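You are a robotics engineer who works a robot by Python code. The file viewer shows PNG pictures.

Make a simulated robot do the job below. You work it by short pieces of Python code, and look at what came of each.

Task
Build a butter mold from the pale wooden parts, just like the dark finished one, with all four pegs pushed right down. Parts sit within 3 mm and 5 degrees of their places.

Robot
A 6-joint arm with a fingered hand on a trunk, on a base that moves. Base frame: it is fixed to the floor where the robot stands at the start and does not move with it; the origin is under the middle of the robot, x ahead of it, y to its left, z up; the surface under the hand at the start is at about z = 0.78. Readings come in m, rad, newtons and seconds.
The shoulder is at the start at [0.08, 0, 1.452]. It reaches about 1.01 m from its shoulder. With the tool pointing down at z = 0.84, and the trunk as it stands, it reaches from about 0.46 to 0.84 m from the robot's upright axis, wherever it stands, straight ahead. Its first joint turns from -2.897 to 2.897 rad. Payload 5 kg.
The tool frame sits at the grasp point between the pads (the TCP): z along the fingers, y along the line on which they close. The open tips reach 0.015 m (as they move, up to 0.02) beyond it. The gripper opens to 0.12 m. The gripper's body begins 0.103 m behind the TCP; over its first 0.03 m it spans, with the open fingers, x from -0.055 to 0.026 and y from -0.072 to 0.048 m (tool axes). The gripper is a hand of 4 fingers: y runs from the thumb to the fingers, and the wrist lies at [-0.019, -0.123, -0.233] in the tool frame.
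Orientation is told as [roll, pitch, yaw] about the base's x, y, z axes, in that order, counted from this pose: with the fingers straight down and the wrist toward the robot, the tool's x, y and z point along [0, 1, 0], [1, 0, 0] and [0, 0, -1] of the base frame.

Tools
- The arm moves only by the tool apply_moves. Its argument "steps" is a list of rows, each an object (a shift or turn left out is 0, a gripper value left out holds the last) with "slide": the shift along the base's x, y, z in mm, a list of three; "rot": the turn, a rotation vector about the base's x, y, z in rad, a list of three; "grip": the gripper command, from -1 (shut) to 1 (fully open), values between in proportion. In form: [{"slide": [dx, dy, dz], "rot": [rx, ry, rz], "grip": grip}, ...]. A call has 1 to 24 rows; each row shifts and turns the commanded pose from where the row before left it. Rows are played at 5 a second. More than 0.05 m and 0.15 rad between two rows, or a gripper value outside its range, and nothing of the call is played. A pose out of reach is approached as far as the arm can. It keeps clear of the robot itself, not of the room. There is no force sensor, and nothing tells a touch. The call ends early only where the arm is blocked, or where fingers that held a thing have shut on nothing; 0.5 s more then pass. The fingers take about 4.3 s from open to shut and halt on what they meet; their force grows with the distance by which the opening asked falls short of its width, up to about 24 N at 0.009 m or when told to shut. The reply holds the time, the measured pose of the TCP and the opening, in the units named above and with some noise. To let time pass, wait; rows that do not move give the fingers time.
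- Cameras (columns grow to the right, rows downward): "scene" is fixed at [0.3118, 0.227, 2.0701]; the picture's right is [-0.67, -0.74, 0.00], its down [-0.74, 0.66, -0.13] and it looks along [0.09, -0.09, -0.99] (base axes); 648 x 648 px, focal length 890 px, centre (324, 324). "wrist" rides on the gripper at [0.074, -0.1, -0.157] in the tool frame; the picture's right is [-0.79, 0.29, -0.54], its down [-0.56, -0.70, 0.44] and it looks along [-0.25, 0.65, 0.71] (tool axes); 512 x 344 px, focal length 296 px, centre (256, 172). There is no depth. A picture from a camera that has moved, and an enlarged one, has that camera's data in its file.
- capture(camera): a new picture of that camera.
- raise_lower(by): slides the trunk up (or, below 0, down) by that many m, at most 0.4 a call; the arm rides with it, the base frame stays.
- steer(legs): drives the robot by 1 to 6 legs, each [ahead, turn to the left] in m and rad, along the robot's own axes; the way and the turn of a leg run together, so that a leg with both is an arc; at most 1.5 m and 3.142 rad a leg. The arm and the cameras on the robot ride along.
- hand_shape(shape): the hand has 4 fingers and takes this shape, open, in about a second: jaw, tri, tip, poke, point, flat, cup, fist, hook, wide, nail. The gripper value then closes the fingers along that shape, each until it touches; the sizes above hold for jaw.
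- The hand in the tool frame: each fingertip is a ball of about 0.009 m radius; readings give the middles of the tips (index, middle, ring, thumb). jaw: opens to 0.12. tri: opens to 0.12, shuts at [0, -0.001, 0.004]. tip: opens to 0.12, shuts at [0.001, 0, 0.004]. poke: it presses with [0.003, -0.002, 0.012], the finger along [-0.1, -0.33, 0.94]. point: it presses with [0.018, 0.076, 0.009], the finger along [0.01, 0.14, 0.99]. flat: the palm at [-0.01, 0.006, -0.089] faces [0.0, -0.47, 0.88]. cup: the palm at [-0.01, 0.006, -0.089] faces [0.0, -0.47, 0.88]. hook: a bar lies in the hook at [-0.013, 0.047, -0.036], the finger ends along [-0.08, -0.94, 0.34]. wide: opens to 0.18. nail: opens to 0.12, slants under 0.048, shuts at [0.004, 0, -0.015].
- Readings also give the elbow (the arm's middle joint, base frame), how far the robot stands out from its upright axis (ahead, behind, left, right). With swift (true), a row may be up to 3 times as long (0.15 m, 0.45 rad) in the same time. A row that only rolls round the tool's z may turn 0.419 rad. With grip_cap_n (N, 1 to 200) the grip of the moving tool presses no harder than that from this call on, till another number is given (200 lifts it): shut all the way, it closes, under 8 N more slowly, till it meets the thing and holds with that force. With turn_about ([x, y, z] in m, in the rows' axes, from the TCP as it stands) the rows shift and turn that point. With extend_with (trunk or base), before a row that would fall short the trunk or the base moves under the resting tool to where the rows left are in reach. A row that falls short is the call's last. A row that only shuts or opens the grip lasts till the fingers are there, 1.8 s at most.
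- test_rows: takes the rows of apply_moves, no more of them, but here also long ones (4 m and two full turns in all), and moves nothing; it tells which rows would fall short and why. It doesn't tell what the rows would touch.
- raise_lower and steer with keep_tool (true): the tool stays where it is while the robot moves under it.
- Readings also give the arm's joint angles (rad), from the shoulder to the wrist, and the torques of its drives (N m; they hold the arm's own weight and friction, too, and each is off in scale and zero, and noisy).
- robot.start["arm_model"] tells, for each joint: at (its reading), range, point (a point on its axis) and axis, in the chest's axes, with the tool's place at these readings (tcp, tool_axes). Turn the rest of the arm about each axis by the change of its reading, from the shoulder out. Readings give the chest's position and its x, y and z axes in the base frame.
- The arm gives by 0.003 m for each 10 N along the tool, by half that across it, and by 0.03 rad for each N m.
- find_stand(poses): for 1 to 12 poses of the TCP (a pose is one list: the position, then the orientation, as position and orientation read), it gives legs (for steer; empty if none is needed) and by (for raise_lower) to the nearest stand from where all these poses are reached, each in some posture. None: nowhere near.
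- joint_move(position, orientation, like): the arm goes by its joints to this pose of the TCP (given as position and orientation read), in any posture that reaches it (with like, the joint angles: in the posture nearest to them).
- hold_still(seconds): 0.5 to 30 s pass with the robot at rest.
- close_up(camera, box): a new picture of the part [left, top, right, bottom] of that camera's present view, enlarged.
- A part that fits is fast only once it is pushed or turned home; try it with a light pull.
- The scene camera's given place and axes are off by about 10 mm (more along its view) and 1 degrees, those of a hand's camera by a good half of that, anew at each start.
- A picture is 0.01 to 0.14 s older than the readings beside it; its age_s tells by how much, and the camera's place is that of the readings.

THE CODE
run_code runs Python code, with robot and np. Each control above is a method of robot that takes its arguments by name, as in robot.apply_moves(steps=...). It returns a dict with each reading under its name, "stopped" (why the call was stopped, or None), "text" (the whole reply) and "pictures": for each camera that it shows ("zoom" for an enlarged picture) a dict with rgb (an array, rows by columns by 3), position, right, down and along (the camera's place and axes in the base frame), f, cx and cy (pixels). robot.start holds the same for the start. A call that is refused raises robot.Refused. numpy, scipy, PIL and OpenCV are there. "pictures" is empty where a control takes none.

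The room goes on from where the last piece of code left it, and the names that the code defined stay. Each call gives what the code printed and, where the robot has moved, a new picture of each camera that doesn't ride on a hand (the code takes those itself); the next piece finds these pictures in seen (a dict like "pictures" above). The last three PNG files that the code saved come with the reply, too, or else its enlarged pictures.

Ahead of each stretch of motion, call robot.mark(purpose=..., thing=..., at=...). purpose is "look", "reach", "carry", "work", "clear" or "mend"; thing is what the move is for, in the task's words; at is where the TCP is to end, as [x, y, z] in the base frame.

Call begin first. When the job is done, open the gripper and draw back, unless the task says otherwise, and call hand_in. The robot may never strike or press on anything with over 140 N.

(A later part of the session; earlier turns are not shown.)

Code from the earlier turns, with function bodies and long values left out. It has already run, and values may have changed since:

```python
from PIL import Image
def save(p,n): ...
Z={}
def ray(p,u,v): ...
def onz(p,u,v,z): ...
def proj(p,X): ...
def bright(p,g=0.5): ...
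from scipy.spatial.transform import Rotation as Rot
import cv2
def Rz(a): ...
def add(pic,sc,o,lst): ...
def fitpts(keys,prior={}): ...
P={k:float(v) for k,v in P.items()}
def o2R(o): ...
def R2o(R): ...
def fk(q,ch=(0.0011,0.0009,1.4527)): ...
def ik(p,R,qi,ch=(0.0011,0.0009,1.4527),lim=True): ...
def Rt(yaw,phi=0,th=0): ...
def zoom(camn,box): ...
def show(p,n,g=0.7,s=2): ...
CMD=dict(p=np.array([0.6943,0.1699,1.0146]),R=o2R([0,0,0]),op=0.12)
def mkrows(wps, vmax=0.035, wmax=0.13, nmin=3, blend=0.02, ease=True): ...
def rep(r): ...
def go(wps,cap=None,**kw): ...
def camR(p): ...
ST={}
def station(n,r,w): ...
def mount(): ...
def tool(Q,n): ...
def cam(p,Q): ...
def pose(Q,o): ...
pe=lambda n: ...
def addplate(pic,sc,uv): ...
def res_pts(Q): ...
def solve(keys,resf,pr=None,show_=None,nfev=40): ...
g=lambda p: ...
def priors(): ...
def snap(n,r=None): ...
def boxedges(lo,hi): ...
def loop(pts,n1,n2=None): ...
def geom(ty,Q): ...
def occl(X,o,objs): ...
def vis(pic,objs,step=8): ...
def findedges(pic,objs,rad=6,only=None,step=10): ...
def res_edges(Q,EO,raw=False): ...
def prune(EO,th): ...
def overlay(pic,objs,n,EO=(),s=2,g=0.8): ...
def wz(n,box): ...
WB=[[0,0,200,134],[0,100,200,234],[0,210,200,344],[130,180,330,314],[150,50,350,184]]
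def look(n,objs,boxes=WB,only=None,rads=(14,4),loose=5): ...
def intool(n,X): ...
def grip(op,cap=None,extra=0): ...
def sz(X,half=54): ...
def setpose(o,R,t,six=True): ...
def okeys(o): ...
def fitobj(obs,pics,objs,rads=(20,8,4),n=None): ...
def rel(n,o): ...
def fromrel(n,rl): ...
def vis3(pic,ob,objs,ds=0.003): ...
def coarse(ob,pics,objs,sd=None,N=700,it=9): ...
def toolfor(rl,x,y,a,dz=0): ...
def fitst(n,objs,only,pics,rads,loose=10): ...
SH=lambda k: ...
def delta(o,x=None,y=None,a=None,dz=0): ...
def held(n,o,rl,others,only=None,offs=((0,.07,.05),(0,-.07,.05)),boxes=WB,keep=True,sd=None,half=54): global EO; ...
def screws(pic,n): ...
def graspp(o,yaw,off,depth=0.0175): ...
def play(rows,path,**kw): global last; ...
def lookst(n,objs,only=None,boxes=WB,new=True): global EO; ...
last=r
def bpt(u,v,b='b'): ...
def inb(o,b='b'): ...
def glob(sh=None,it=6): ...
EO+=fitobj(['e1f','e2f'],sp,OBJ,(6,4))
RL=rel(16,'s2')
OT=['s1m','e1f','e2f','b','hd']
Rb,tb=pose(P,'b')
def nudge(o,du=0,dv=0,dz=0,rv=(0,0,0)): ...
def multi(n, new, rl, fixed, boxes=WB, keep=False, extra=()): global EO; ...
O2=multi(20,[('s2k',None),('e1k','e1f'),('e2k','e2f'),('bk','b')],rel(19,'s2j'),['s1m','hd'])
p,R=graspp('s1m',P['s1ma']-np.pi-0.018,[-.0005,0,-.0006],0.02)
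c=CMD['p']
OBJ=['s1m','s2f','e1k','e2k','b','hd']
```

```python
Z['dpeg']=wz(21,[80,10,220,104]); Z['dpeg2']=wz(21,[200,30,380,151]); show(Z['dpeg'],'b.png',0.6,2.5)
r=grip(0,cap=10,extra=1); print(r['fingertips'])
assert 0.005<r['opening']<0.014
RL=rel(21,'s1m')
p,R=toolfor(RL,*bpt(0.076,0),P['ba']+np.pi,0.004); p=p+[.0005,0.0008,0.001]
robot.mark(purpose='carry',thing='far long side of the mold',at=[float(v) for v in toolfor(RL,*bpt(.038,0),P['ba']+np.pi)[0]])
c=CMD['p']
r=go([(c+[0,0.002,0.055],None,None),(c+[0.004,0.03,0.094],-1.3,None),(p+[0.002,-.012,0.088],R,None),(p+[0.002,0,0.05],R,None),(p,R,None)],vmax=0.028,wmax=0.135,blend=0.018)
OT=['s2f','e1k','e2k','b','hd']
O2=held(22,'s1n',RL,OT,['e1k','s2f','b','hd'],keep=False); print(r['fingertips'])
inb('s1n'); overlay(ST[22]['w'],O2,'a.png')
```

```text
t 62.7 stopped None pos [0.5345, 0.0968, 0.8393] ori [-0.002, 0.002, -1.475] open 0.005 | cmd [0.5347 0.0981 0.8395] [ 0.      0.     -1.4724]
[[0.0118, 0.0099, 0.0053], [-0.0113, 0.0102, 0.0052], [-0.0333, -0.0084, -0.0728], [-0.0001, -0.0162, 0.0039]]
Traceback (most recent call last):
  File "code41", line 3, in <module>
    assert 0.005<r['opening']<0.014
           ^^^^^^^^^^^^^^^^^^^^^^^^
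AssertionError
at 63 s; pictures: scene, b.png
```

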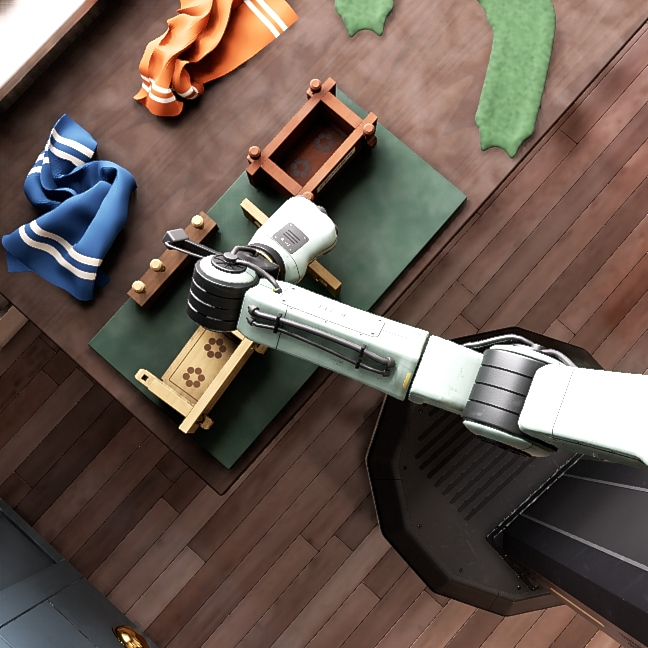

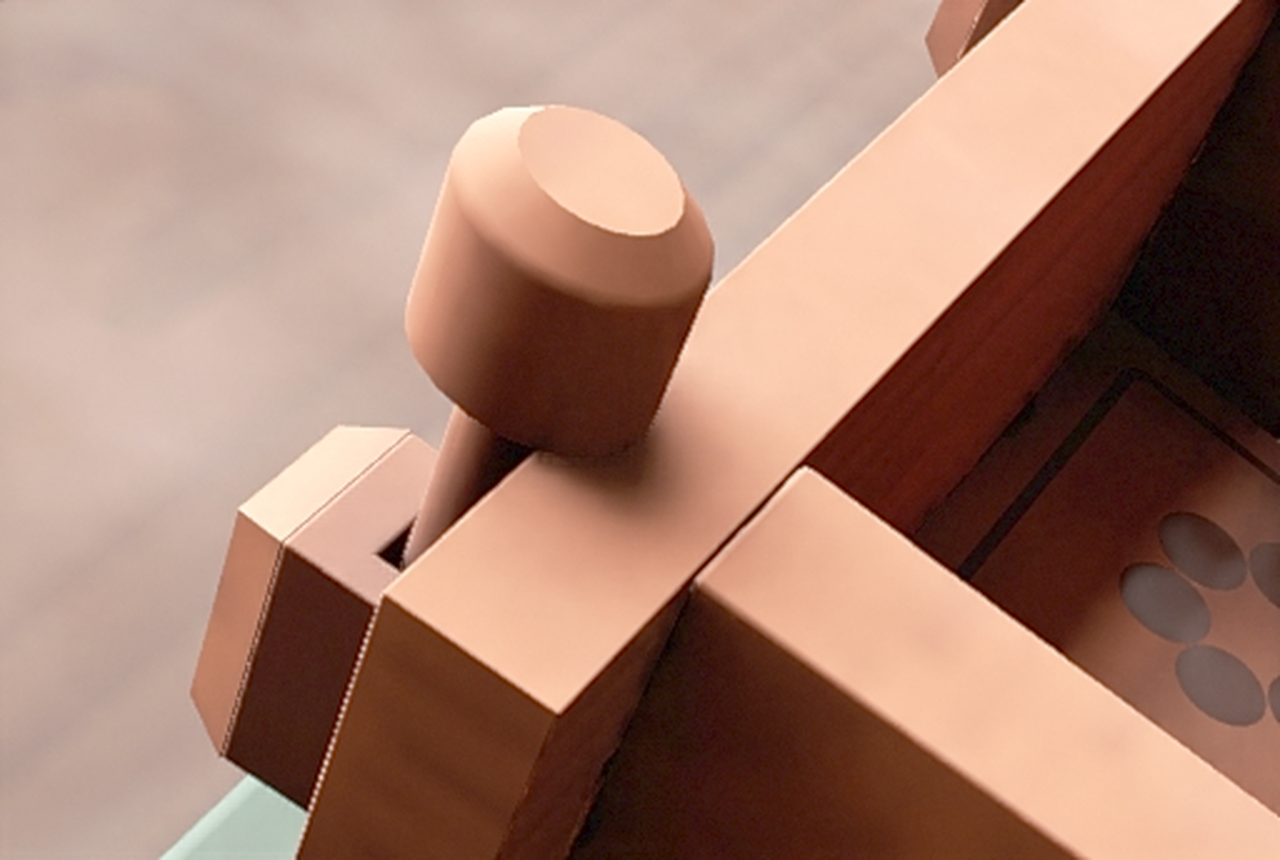

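```python
RL=rel(21,'s1m')
p,R=toolfor(RL,*bpt(0.076,0),P['ba']+np.pi,0.004); p=p+[.0005,0.0008,0.001]
robot.mark(purpose='carry',thing='far long side of the mold',at=[float(v) for v in toolfor(RL,*bpt(.038,0),P['ba']+np.pi)[0]])
c=CMD['p']
r=go([(c+[0,0.002,0.055],None,None),(c+[0.004,0.03,0.094],-1.3,None),(p+[0.002,-.012,0.088],R,None),(p+[0.002,0,0.05],R,None),(p,R,None)],vmax=0.028,wmax=0.135,blend=0.018)
OT=['s2f','e1k','e2k','b','hd']
O2=held(22,'s1n',RL,OT,['e1k','s2f','b','hd'],keep=False); print(r['fingertips'])
inb('s1n'); overlay(ST[22]['w'],O2,'a.png')
```

```text
t 67.2 stopped None pos [0.5732, 0.3134, 0.843] ori [-0.002, 0.0, 0.193] open 0.005 | cmd [0.574  0.3142 0.8432] [-0.0028 -0.0003  0.1948]
tool by camera [0.5742 0.3119 0.8429] [-0.0035  0.0021  0.194 ]
screws [0.91, 0.83, 0.88, 0.89]
n 96 rms 0.59 d22_0=-0.3(0.2) d22_1=1.7(0.1) d22_2=-1.0(0.5) d22_3=-3.1(2.6) d22_4=-1.2(2.2) d22_5=-2.3(1.3)
n 389 rms 0.49 d22_0=-0.3(0.1) d22_1=1.5(0.0) d22_2=-1.1(0.2) d22_3=-3.0(0.8) d22_4=-2.4(0.8) d22_5=-4.2(0.6)
n 664 rms 0.59 s1nx=569.7(0.1) s1ny=312.8(0.1) s1na=-2964.6(0.5) s1nz=2.8(0.2) s1nrx=3.3(1.4) s1nry=-28.5(1.0) d22_0=-0.4(0.1) d22_1=1.6(0.0) d22_2=-0.6(0.2) d22_3=-3.2(0.7) d22_4=-2.6(0.7) d22_5=-3.0(0.4)
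rel [ 0.0139 -0.0284  0.0038] [ 0.0004 -0.0042  0.0503] tool-cmd [-0.0002 -0.0007 -0.0009]
[[0.0101, 0.0102, 0.0052], [-0.0113, 0.0102, 0.0052], [-0.0341, -0.0042, -0.0786], [-0.0001, -0.0162, 0.0039]]
s1n in b [74.691   0.1417  2.8136] da -3.181 tilt 0.0033 -0.0285
at 67 s; pictures: scene, a.png
```

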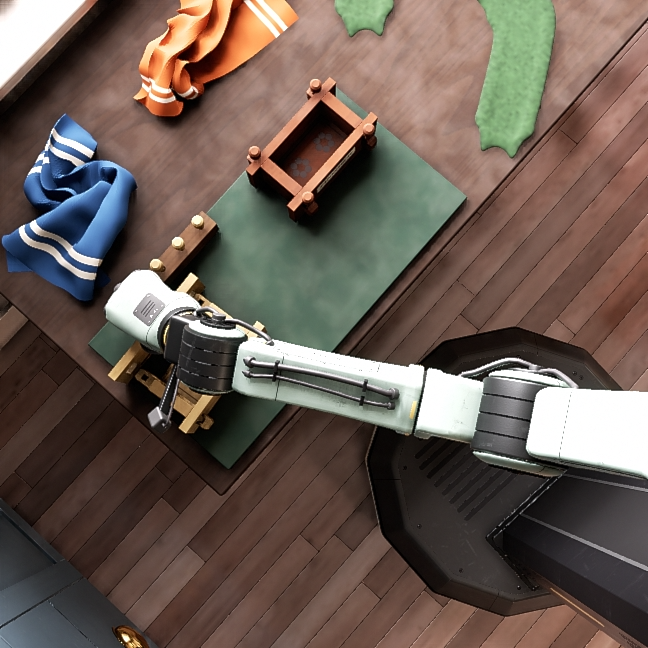

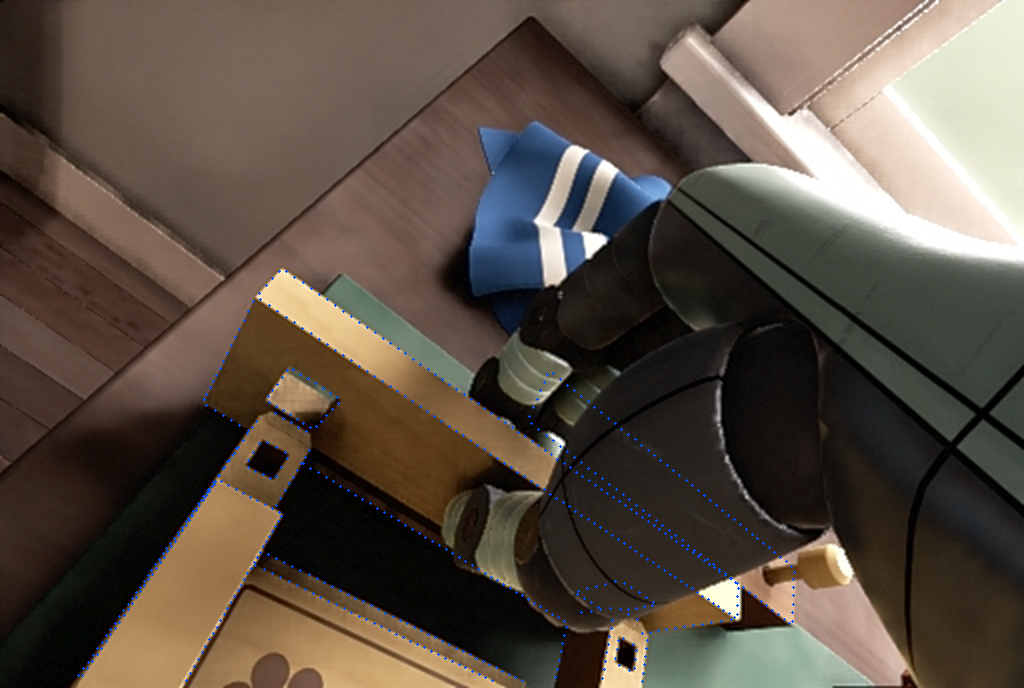

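```python
p,R=delta('s1n',*bpt(0.0675,-0.0003),P['ba']+np.pi-0.003,0.0002)
r=go([(np.r_[(p[:2]+CMD['p'][:2])/2,p[2]+.0005],R,None),(p,R,None)],vmax=0.004,blend=0.001)
O2=multi(23,[('s1o',None),('e1o','e1k'),('e2o','e2k')],rel(22,'s1n'),['s2f','b','hd'],extra=[np.r_[bpt(.07,.07),.84],np.r_[bpt(.07,-.07),.84]])
overlay(ST[23]['pics'][3],O2,'a.png'); overlay(ST[23]['sp'][4],O2,'b.png',s=1.5); overlay(ST[23]['sp'][5],O2,'c.png',s=1.5)
```

```text
t 68.5 stopped None pos [0.5651, 0.3108, 0.8409] ori [-0.003, -0.03, 0.234] open 0.006 | cmd [0.5657 0.3119 0.8407] [-0.     -0.0288  0.2311]
tool by camera [0.5642 0.3119 0.8406] [-0.0044 -0.0281  0.2343]
screws [0.89, 0.83, 0.89, 0.86]
n 267 rms 0.71 e1ox=483.3(0.0) e1oy=358.6(0.0) e1oa=214.7(0.3)
n 74 rms 1.18 e2ox=510.6(0.0) e2oy=234.6(0.0) e2oa=208.1(1.0)
n 134 rms 0.89 d23_0=1.4(0.1) d23_1=0.1(0.1) d23_2=0.1(0.3) d23_3=-2.7(2.1) d23_4=2.3(2.0) d23_5=1.2(1.1)
n 399 rms 0.62 d23_0=1.5(0.1) d23_1=0.1(0.0) d23_2=0.1(0.1) d23_3=-1.2(1.0) d23_4=-0.1(0.7) d23_5=0.4(0.5)
n 1197 rms 0.68 s1ox=563.6(0.1) s1oy=311.1(0.1) s1oa=-2939.8(0.4) s1oz=1.5(0.1) s1orx=13.3(1.4) s1ory=22.4(1.6) d23_0=1.5(0.1) d23_1=0.0(0.0) d23_2=0.0(0.2) d23_3=0.5(0.9) d23_4=-0.9(0.7) d23_5=-0.0(0.5)
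n 1201 rms 0.67 s1ox=563.6(0.1) s1oy=311.1(0.1) s1oa=-2939.6(0.4) s1oz=1.6(0.1) s1orx=12.8(1.4) s1ory=23.2(1.6) d23_0=1.4(0.1) d23_1=0.0(0.0) d23_2=0.2(0.1) d23_3=0.1(0.9) d23_4=-1.2(0.7) d23_5=-0.2(0.5)
s1o in b [68.3833 -0.2266  1.5875] da -3.156 tilt 0.0128 0.0232
e1o in b [ 0.1754 63.377   0.    ] da -0.0017 tilt 0 0
e2o in b [  0.2154 -63.5843   0.    ] da -0.0083 tilt 0 0
tool-cmd [-0.     -0.0001  0.0001]
at 69 s; pictures: scene, a.png, b.png, c.png
```

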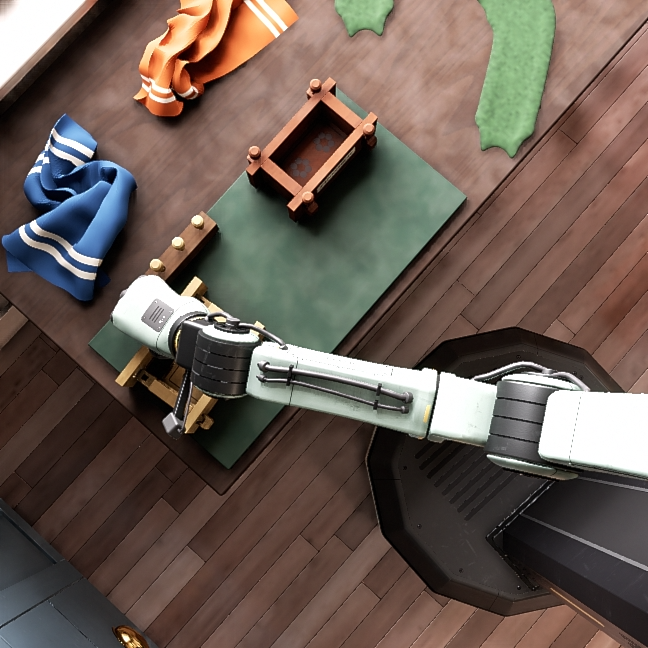

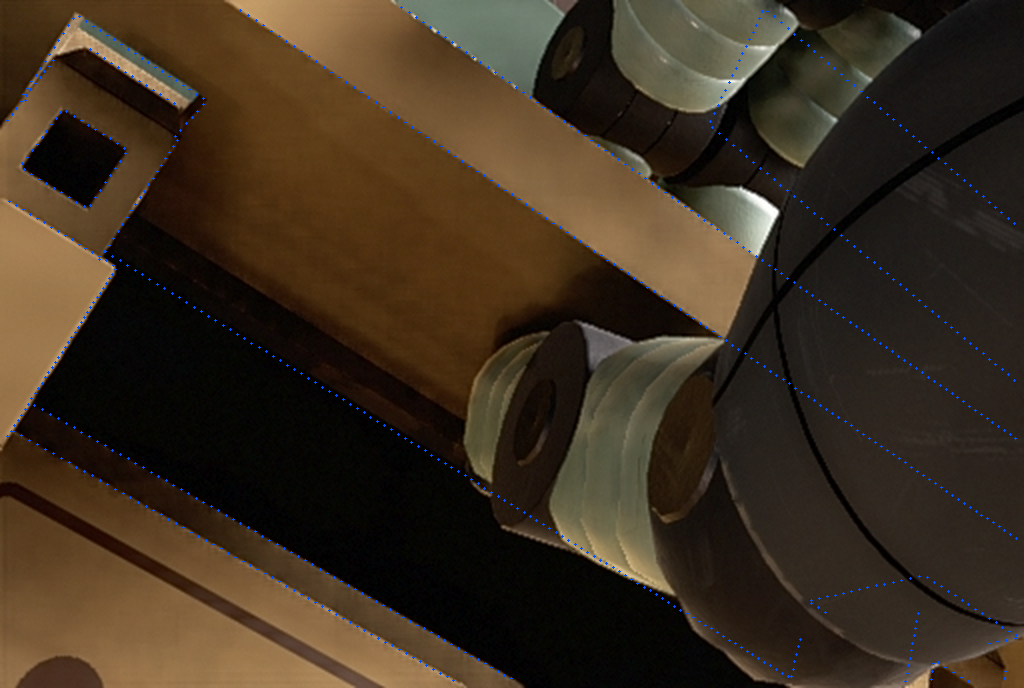

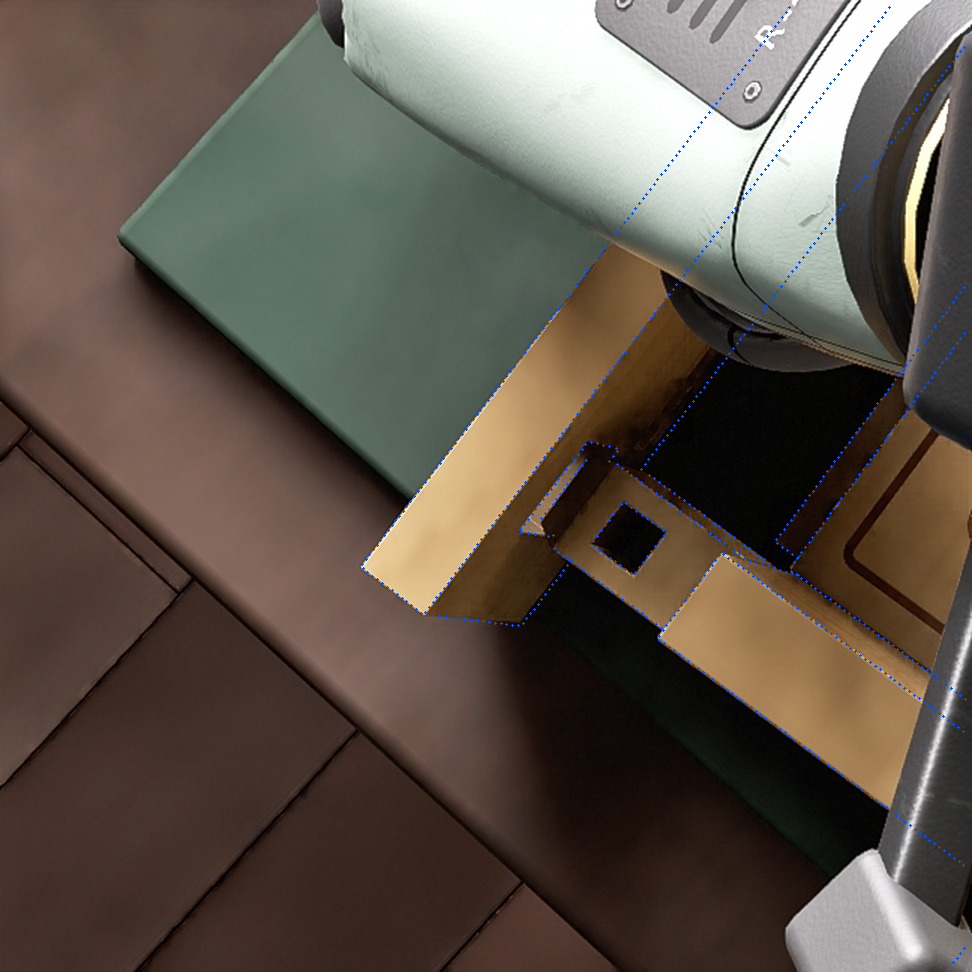

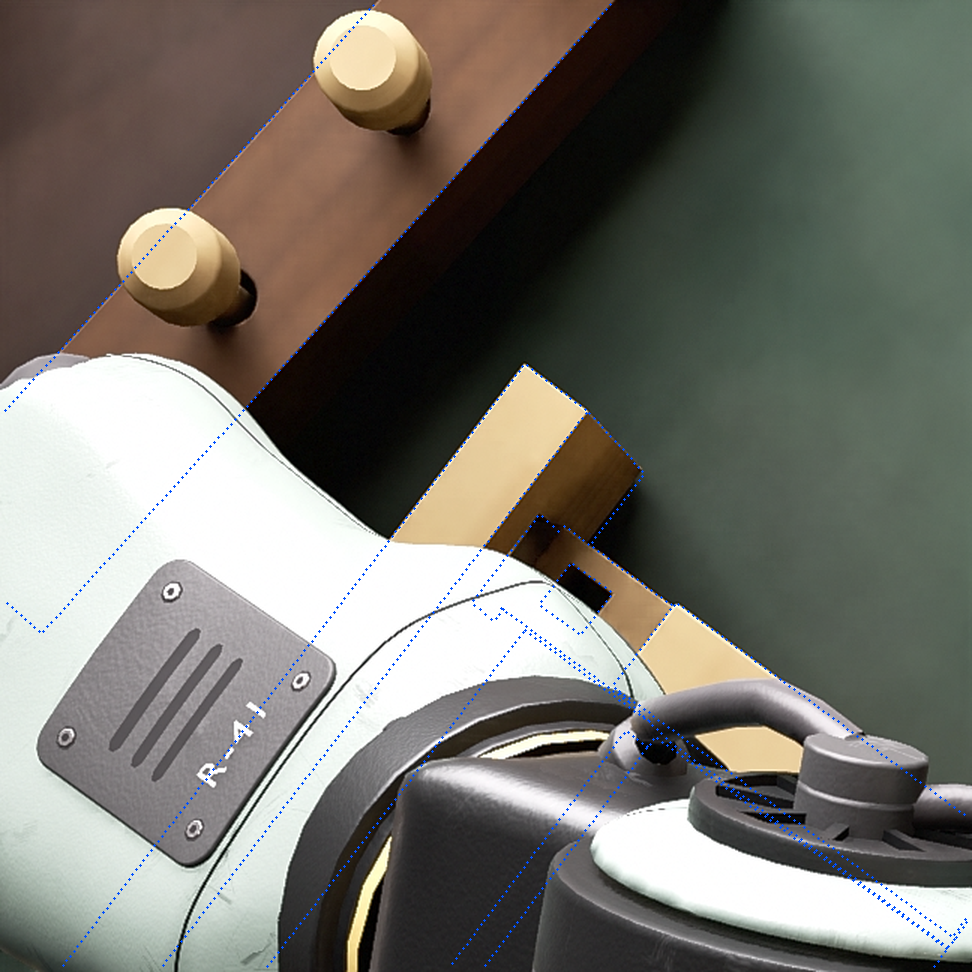

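```python
def lift(p,g=0.55):
    p['sm']=cv2.GaussianBlur((255*(p['rgb']/255.)**g).astype('float32'),(0,0),0.7); return p
ps=[lift(p) for p in ST[23]['pics'][1:4]]+[lift(wz(23,b)) for b in ([90,120,220,207],[90,170,220,257],[280,270,390,344])]; sp=[lift(p,0.7) for p in ST[23]['sp'][4:]]
E=fitobj(['s1o'],ps+sp,O2,(6,4,3),23); inb('s1o'); print(rel(23,'s1o'))
overlay(ps[3],O2,'a.png',E,g=.5); overlay(ps[4],O2,'b.png',E,g=.5); overlay(ps[5],O2,'c.png',E,g=.5)
```

```text
n 1150 rms 0.81 s1ox=564.1(0.0) s1oy=310.9(0.0) s1oa=-2940.3(0.3) s1oz=2.1(0.0) s1orx=18.0(0.6) s1ory=31.8(0.5) d23_0=1.5(0.0) d23_1=0.0(0.0) d23_2=0.3(0.0) d23_3=-1.0(0.5) d23_4=-0.3(0.4) d23_5=0.6(0.2)
s1o in b [68.8494 -0.5078  2.0742] da -3.1567 tilt 0.018 0.0318
(array([[ 0.0334, -0.9993,  0.0137],
       [-0.9994, -0.0334, -0.003 ],
       [ 0.0035, -0.0136, -0.9999]]), array([-0.0003, -0.0031,  0.0496]))
at 69 s; pictures: a.png, b.png, c.png
```

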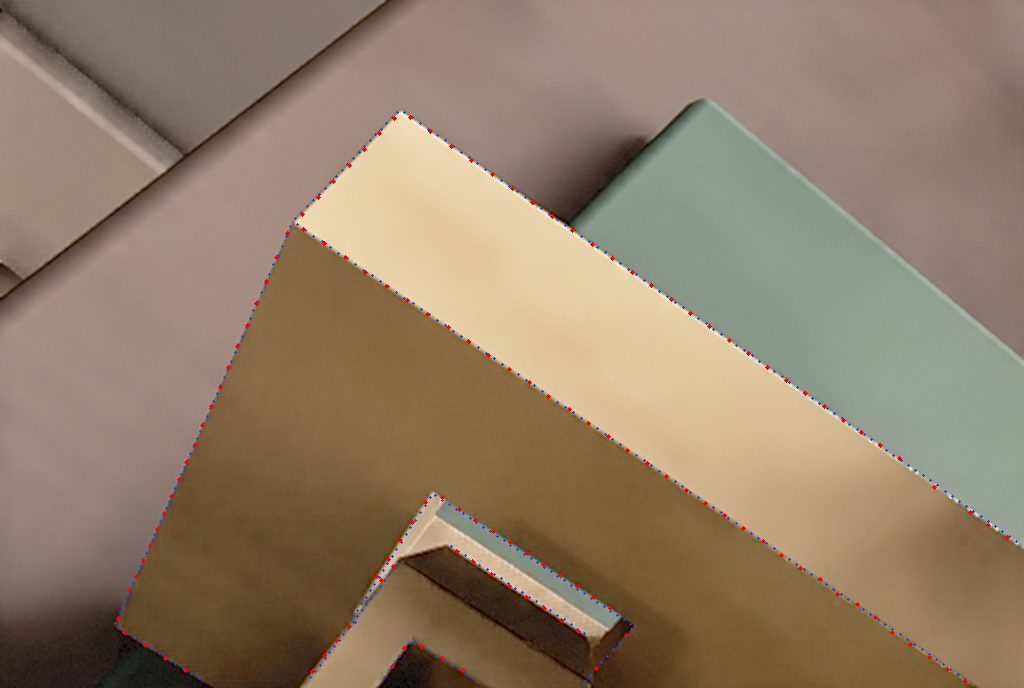

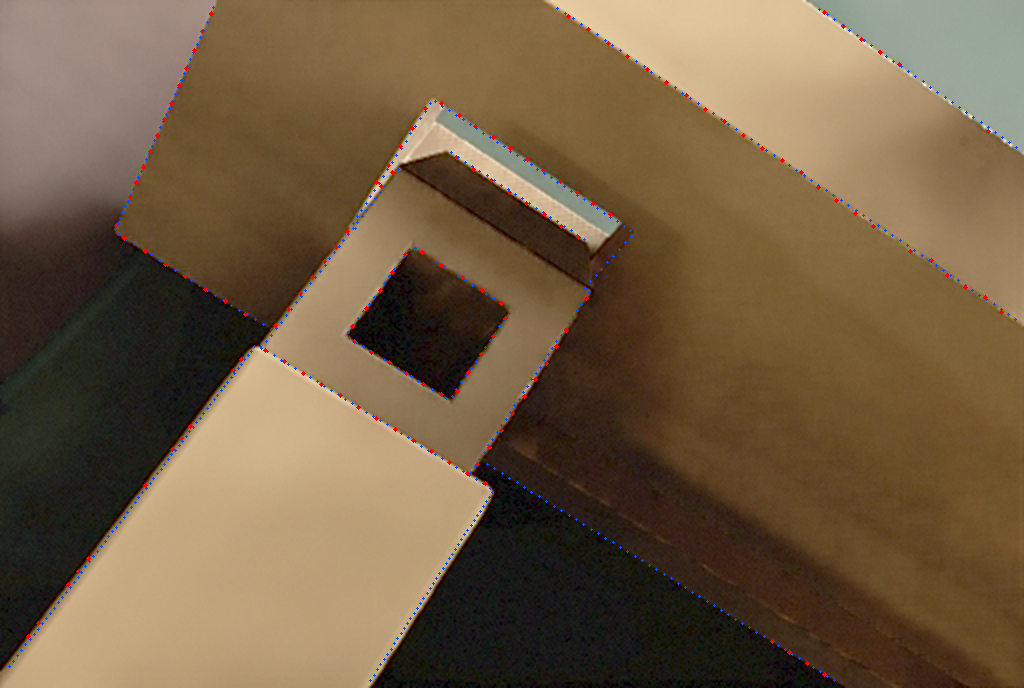

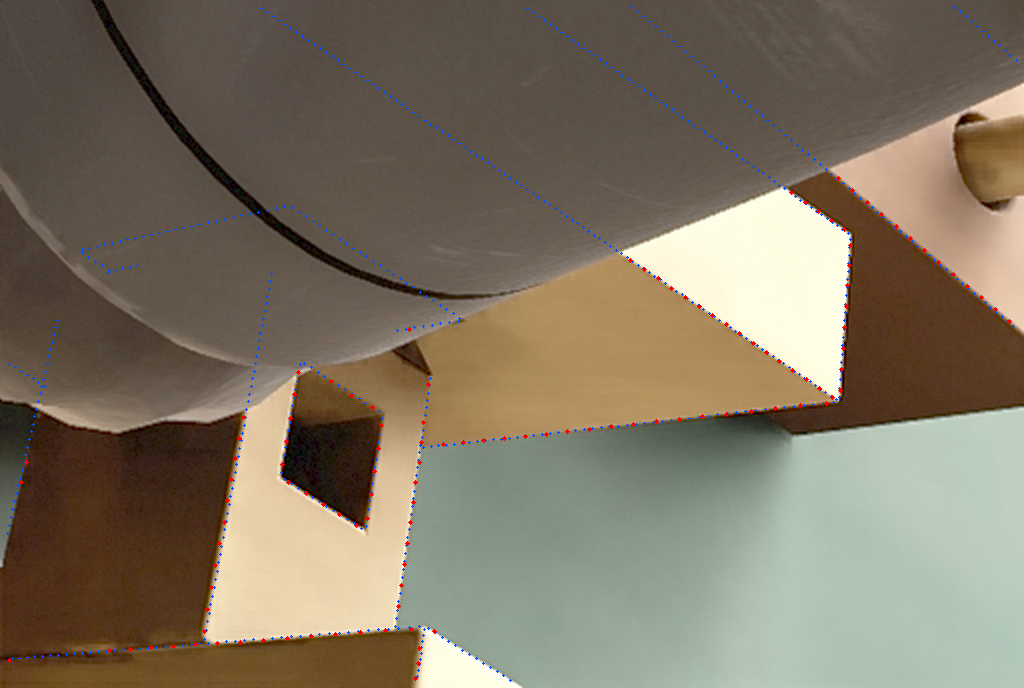

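```python
print(last['fingertips'])
p,R=delta('s1o',*bpt(0.0673,-0.0003),P['ba']+np.pi-0.002,0.0001)
r=go([(p,R,None)],vmax=0.003,blend=0.001); print(r['fingertips'])
def meas1(n,o,rl,others):
    w=snap(n); setpose(o,*fromrel(n,rl)); objs=[o]+others
    ps=[lift(wz(n,b)) for b in WB[1:4]+[[90,120,220,207],[90,170,220,257],[280,270,390,344]]]; ST[n]['pics']=ps
    R,t=pose(P,o); sp=[lift(sz(t+R@[0.02,s*.065,.05]),.7) for s in(-1,1)]; ST[n]['sp']=sp
    fitst(n,objs,others,[lift(w)],(4,3),1.5); fitst(n,objs,others,ps,(5,3),1)
    coarse(o,[w]+sp,objs,[.002,.001,.02,.001,.01,.02]); E=fitobj([o],ps+sp,objs,(10,6,4,3),n); inb(o)
    print('rel',rel(n,o)[0][[0,2,2],[0,0,1]],rel(n,o)[1],'tool-cmd',tool(P,n)[1]-CMD['p'])
    a=overlay(ps[4],objs,None,E,g=.5,s=1.3); b=overlay(ps[5],objs,None,E,g=.5,s=1.3); Image.fromarray(np.hstack([a,b])).save('a.png')
    a=overlay(sp[0],objs,None,s=1); b=overlay(sp[1],objs,None,s=1); Image.fromarray(np.hstack([a,b])).save('b.png')
OT=['e1o','e2o','s2f','b','hd']
meas1(24,'s1p',rel(23,'s1o'),OT)
```

```text
[[0.0101, 0.0102, 0.0052], [-0.0109, 0.0084, 0.0049], [-0.0341, -0.0042, -0.0786], [0.0017, -0.0171, 0.0039]]
t 69.4 stopped None pos [0.5659, 0.3106, 0.8387] ori [0.016, 0.006, 0.243] open 0.0061 | cmd [0.5658 0.3113 0.8386] [0.019  0.0024 0.244 ]
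[[0.0101, 0.0102, 0.0052], [-0.0118, 0.0087, 0.0039], [-0.0341, -0.0042, -0.0786], [0.0001, -0.0161, 0.0041]]
tool by camera [0.5646 0.3097 0.8386] [0.0135 0.0056 0.2425]
n 142 rms 0.59 d24_0=0.7(0.1) d24_1=1.1(0.1) d24_2=0.4(0.2) d24_3=-1.2(1.9) d24_4=-0.1(1.7) d24_5=0.7(1.0)
n 781 rms 0.72 d24_0=0.8(0.0) d24_1=1.1(0.0) d24_2=0.4(0.0) d24_3=-1.8(0.5) d24_4=0.1(0.4) d24_5=-0.1(0.2)
n 1158 rms 0.84 s1px=562.0(0.0) s1py=310.4(0.0) s1pa=-2948.1(0.3) s1pz=0.3(0.1) s1prx=0.1(0.6) s1pry=-2.1(0.6) d24_0=0.7(0.0) d24_1=1.1(0.0) d24_2=0.5(0.0) d24_3=-0.5(0.5) d24_4=-0.6(0.4) d24_5=0.1(0.2)
s1p in b [66.697  -0.5588  0.3204] da -3.1645 tilt 0.0001 -0.0021
rel [ 0.049   0.0037 -0.0127] [-0.0002 -0.0031  0.0496] tool-cmd [-0.0004 -0.0005  0.0004]
at 69 s; pictures: scene, a.png, b.png
```

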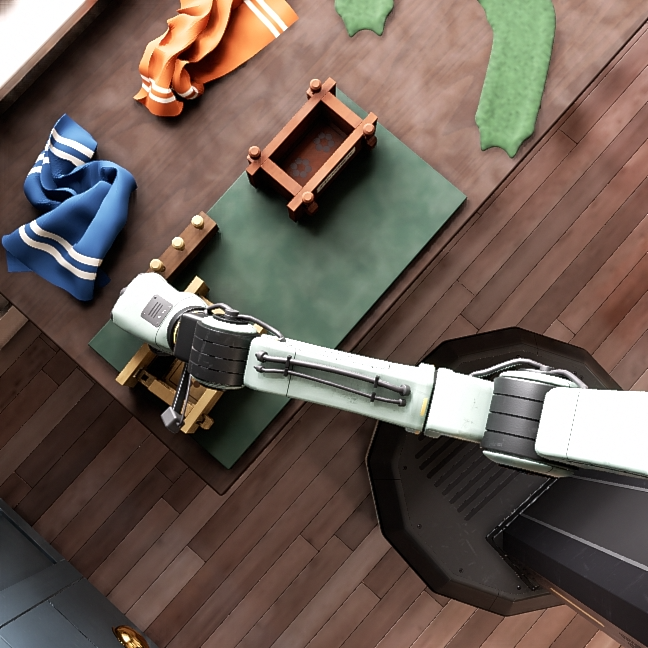

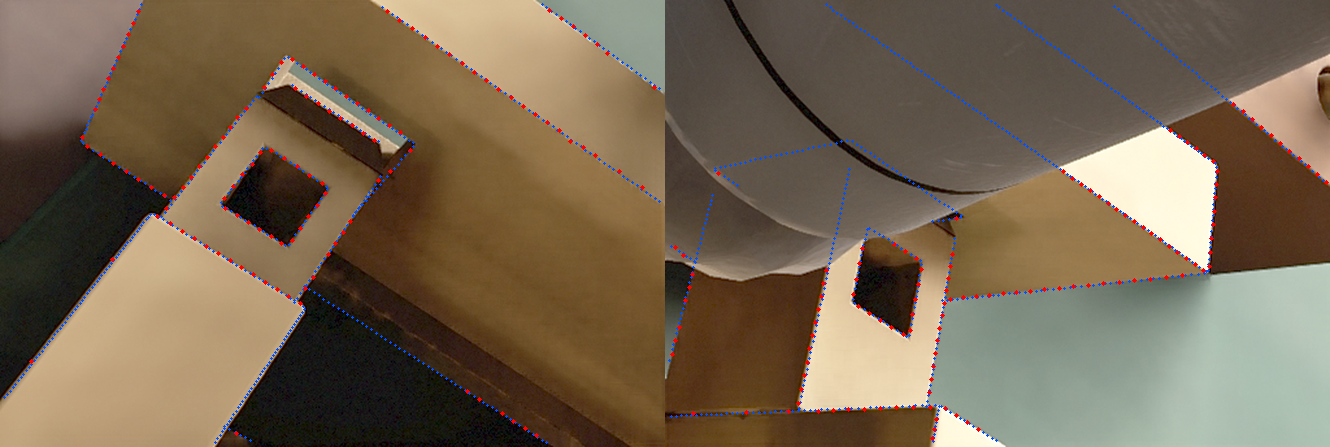

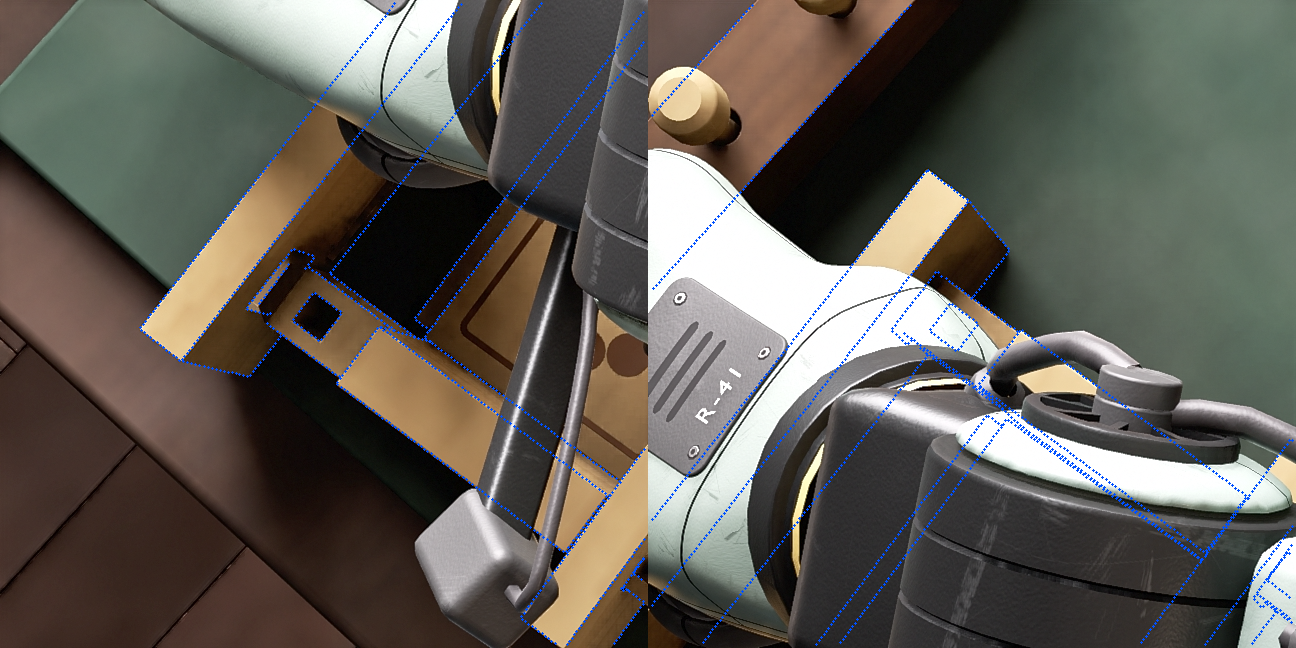

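```python
robot.mark(purpose='work',thing='far long side onto the tenons',at=[float(v) for v in delta('s1p',*bpt(0.038,0),P['ba']+np.pi)[0]])
p1,R=delta('s1p',*bpt(0.063,-0.0003),P['ba']+np.pi-0.003,0.0002)
p,R=delta('s1p',*bpt(0.048,-0.0002),P['ba']+np.pi-0.003,0.0002)
r=go([(p1,R,None),(p,R,None)],vmax=0.0028,blend=0.001); print(r['fingertips'])
meas1(25,'s1q',rel(24,'s1p'),OT)
```

```text
t 71.6 stopped None pos [0.5478, 0.3071, 0.8392] ori [0.017, 0.0, 0.263] open 0.0061 | cmd [0.5474 0.3077 0.8385] [0.019  0.0004 0.2639]
[[0.0101, 0.0102, 0.0052], [-0.0109, 0.0095, 0.0054], [-0.0341, -0.0042, -0.0786], [0.0002, -0.0166, 0.0042]]
tool by camera [0.5474 0.307  0.8383] [0.0163 0.0014 0.2637]
n 114 rms 1.01 d25_0=-0.2(0.1) d25_1=0.1(0.1) d25_2=0.9(0.2) d25_3=-0.2(1.8) d25_4=-2.6(1.9) d25_5=-0.9(1.1)
n 605 rms 0.93 d25_0=-0.1(0.0) d25_1=0.1(0.0) d25_2=0.7(0.1) d25_3=-3.6(0.9) d25_4=-1.7(0.8) d25_5=-1.3(0.3)
n 959 rms 0.80 s1qx=544.6(0.0) s1qy=306.5(0.0) s1qa=-2919.7(0.4) s1qz=0.3(0.1) s1qrx=2.3(0.7) s1qry=10.2(0.6) d25_0=-0.1(0.0) d25_1=0.1(0.0) d25_2=0.7(0.0) d25_3=-3.8(0.5) d25_4=-1.7(0.5) d25_5=-1.5(0.2)
s1q in b [48.8421 -0.6827  0.3347] da -3.1361 tilt 0.0023 0.0102
rel [ 0.0402  0.0114 -0.0144] [-0.0005 -0.0028  0.0495] tool-cmd [-0.     -0.0006  0.0005]
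at 72 s; pictures: scene, a.png, b.png
```

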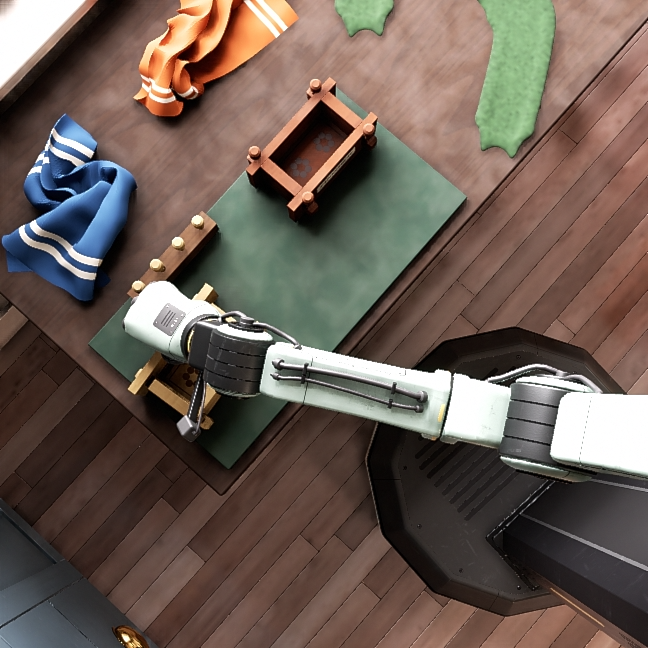

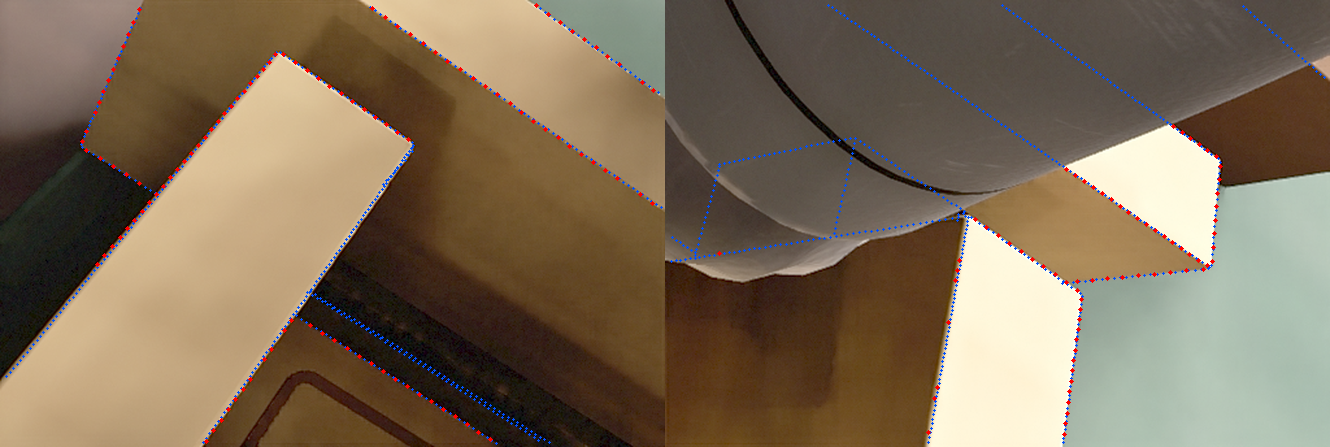

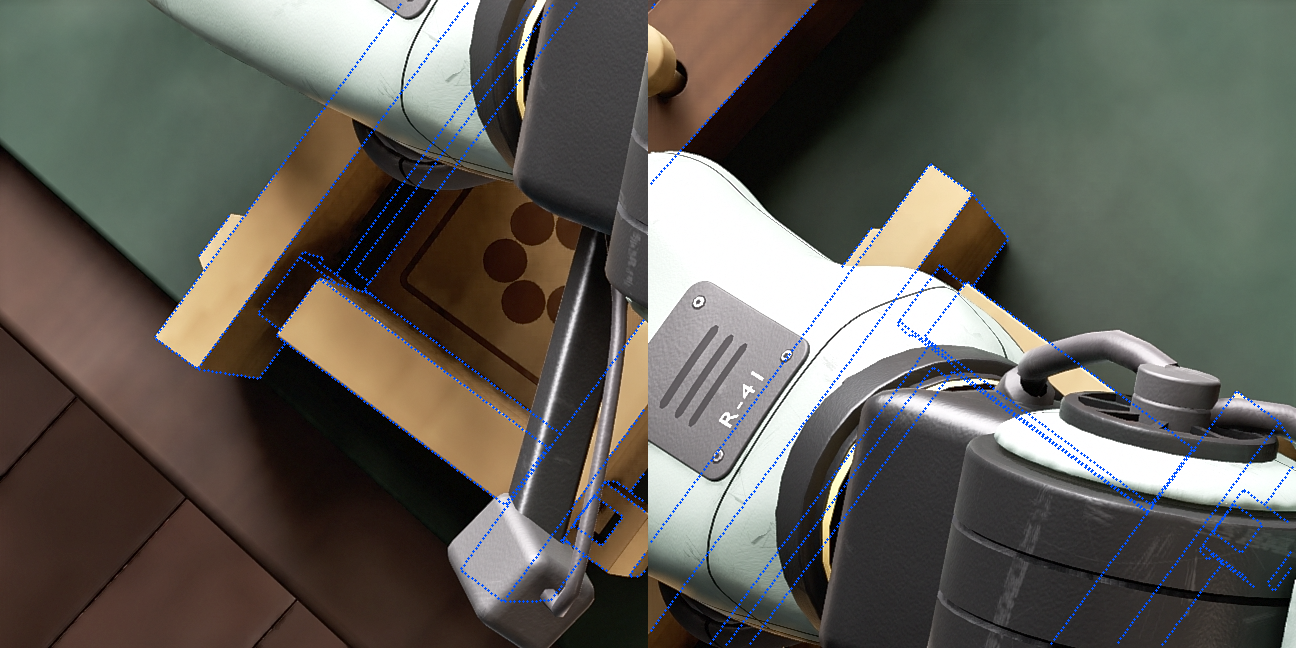

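```python
p,R=delta('s1q',*bpt(0.0372,-0.0001),P['ba']+np.pi,0.0002)
r=go([(p,R,None)],vmax=0.0028,blend=0.001); print(r['fingertips'])
meas1(26,'s1r',rel(25,'s1q'),OT)
```

```text
t 73.1 stopped None pos [0.5371, 0.3038, 0.8392] ori [0.021, 0.009, 0.266] open 0.0061 | cmd [0.5364 0.3057 0.8383] [0.0217 0.0105 0.2584]
[[0.0101, 0.0102, 0.0052], [-0.0109, 0.0095, 0.0054], [-0.0341, -0.0042, -0.0786], [0.0002, -0.0166, 0.0042]]
tool by camera [0.5374 0.3046 0.8398] [0.0191 0.0122 0.262 ]
n 123 rms 0.87 d26_0=-0.2(0.1) d26_1=0.6(0.1) d26_2=-0.8(0.2) d26_3=-3.0(2.5) d26_4=-4.1(1.2) d26_5=0.4(1.2)
n 684 rms 0.99 d26_0=-0.1(0.0) d26_1=0.7(0.0) d26_2=-0.5(0.0) d26_3=-3.2(0.5) d26_4=-2.5(0.4) d26_5=1.5(0.4)
n 930 rms 0.99 s1rx=534.2(0.0) s1ry=304.4(0.0) s1ra=-2920.4(0.4) s1rz=0.3(0.1) s1rrx=3.1(0.9) s1rry=1.6(0.6) d26_0=-0.2(0.0) d26_1=0.6(0.0) d26_2=-0.7(0.0) d26_3=-5.2(0.7) d26_4=-3.5(0.5) d26_5=0.4(0.3)
s1r in b [38.2388 -0.497   0.3465] da -3.1368 tilt 0.0031 0.0016
rel [ 0.041   0.0123 -0.0158] [-0.0007 -0.0026  0.0497] tool-cmd [ 0.0008 -0.0005  0.0008]
at 73 s; pictures: scene, a.png, b.png
```

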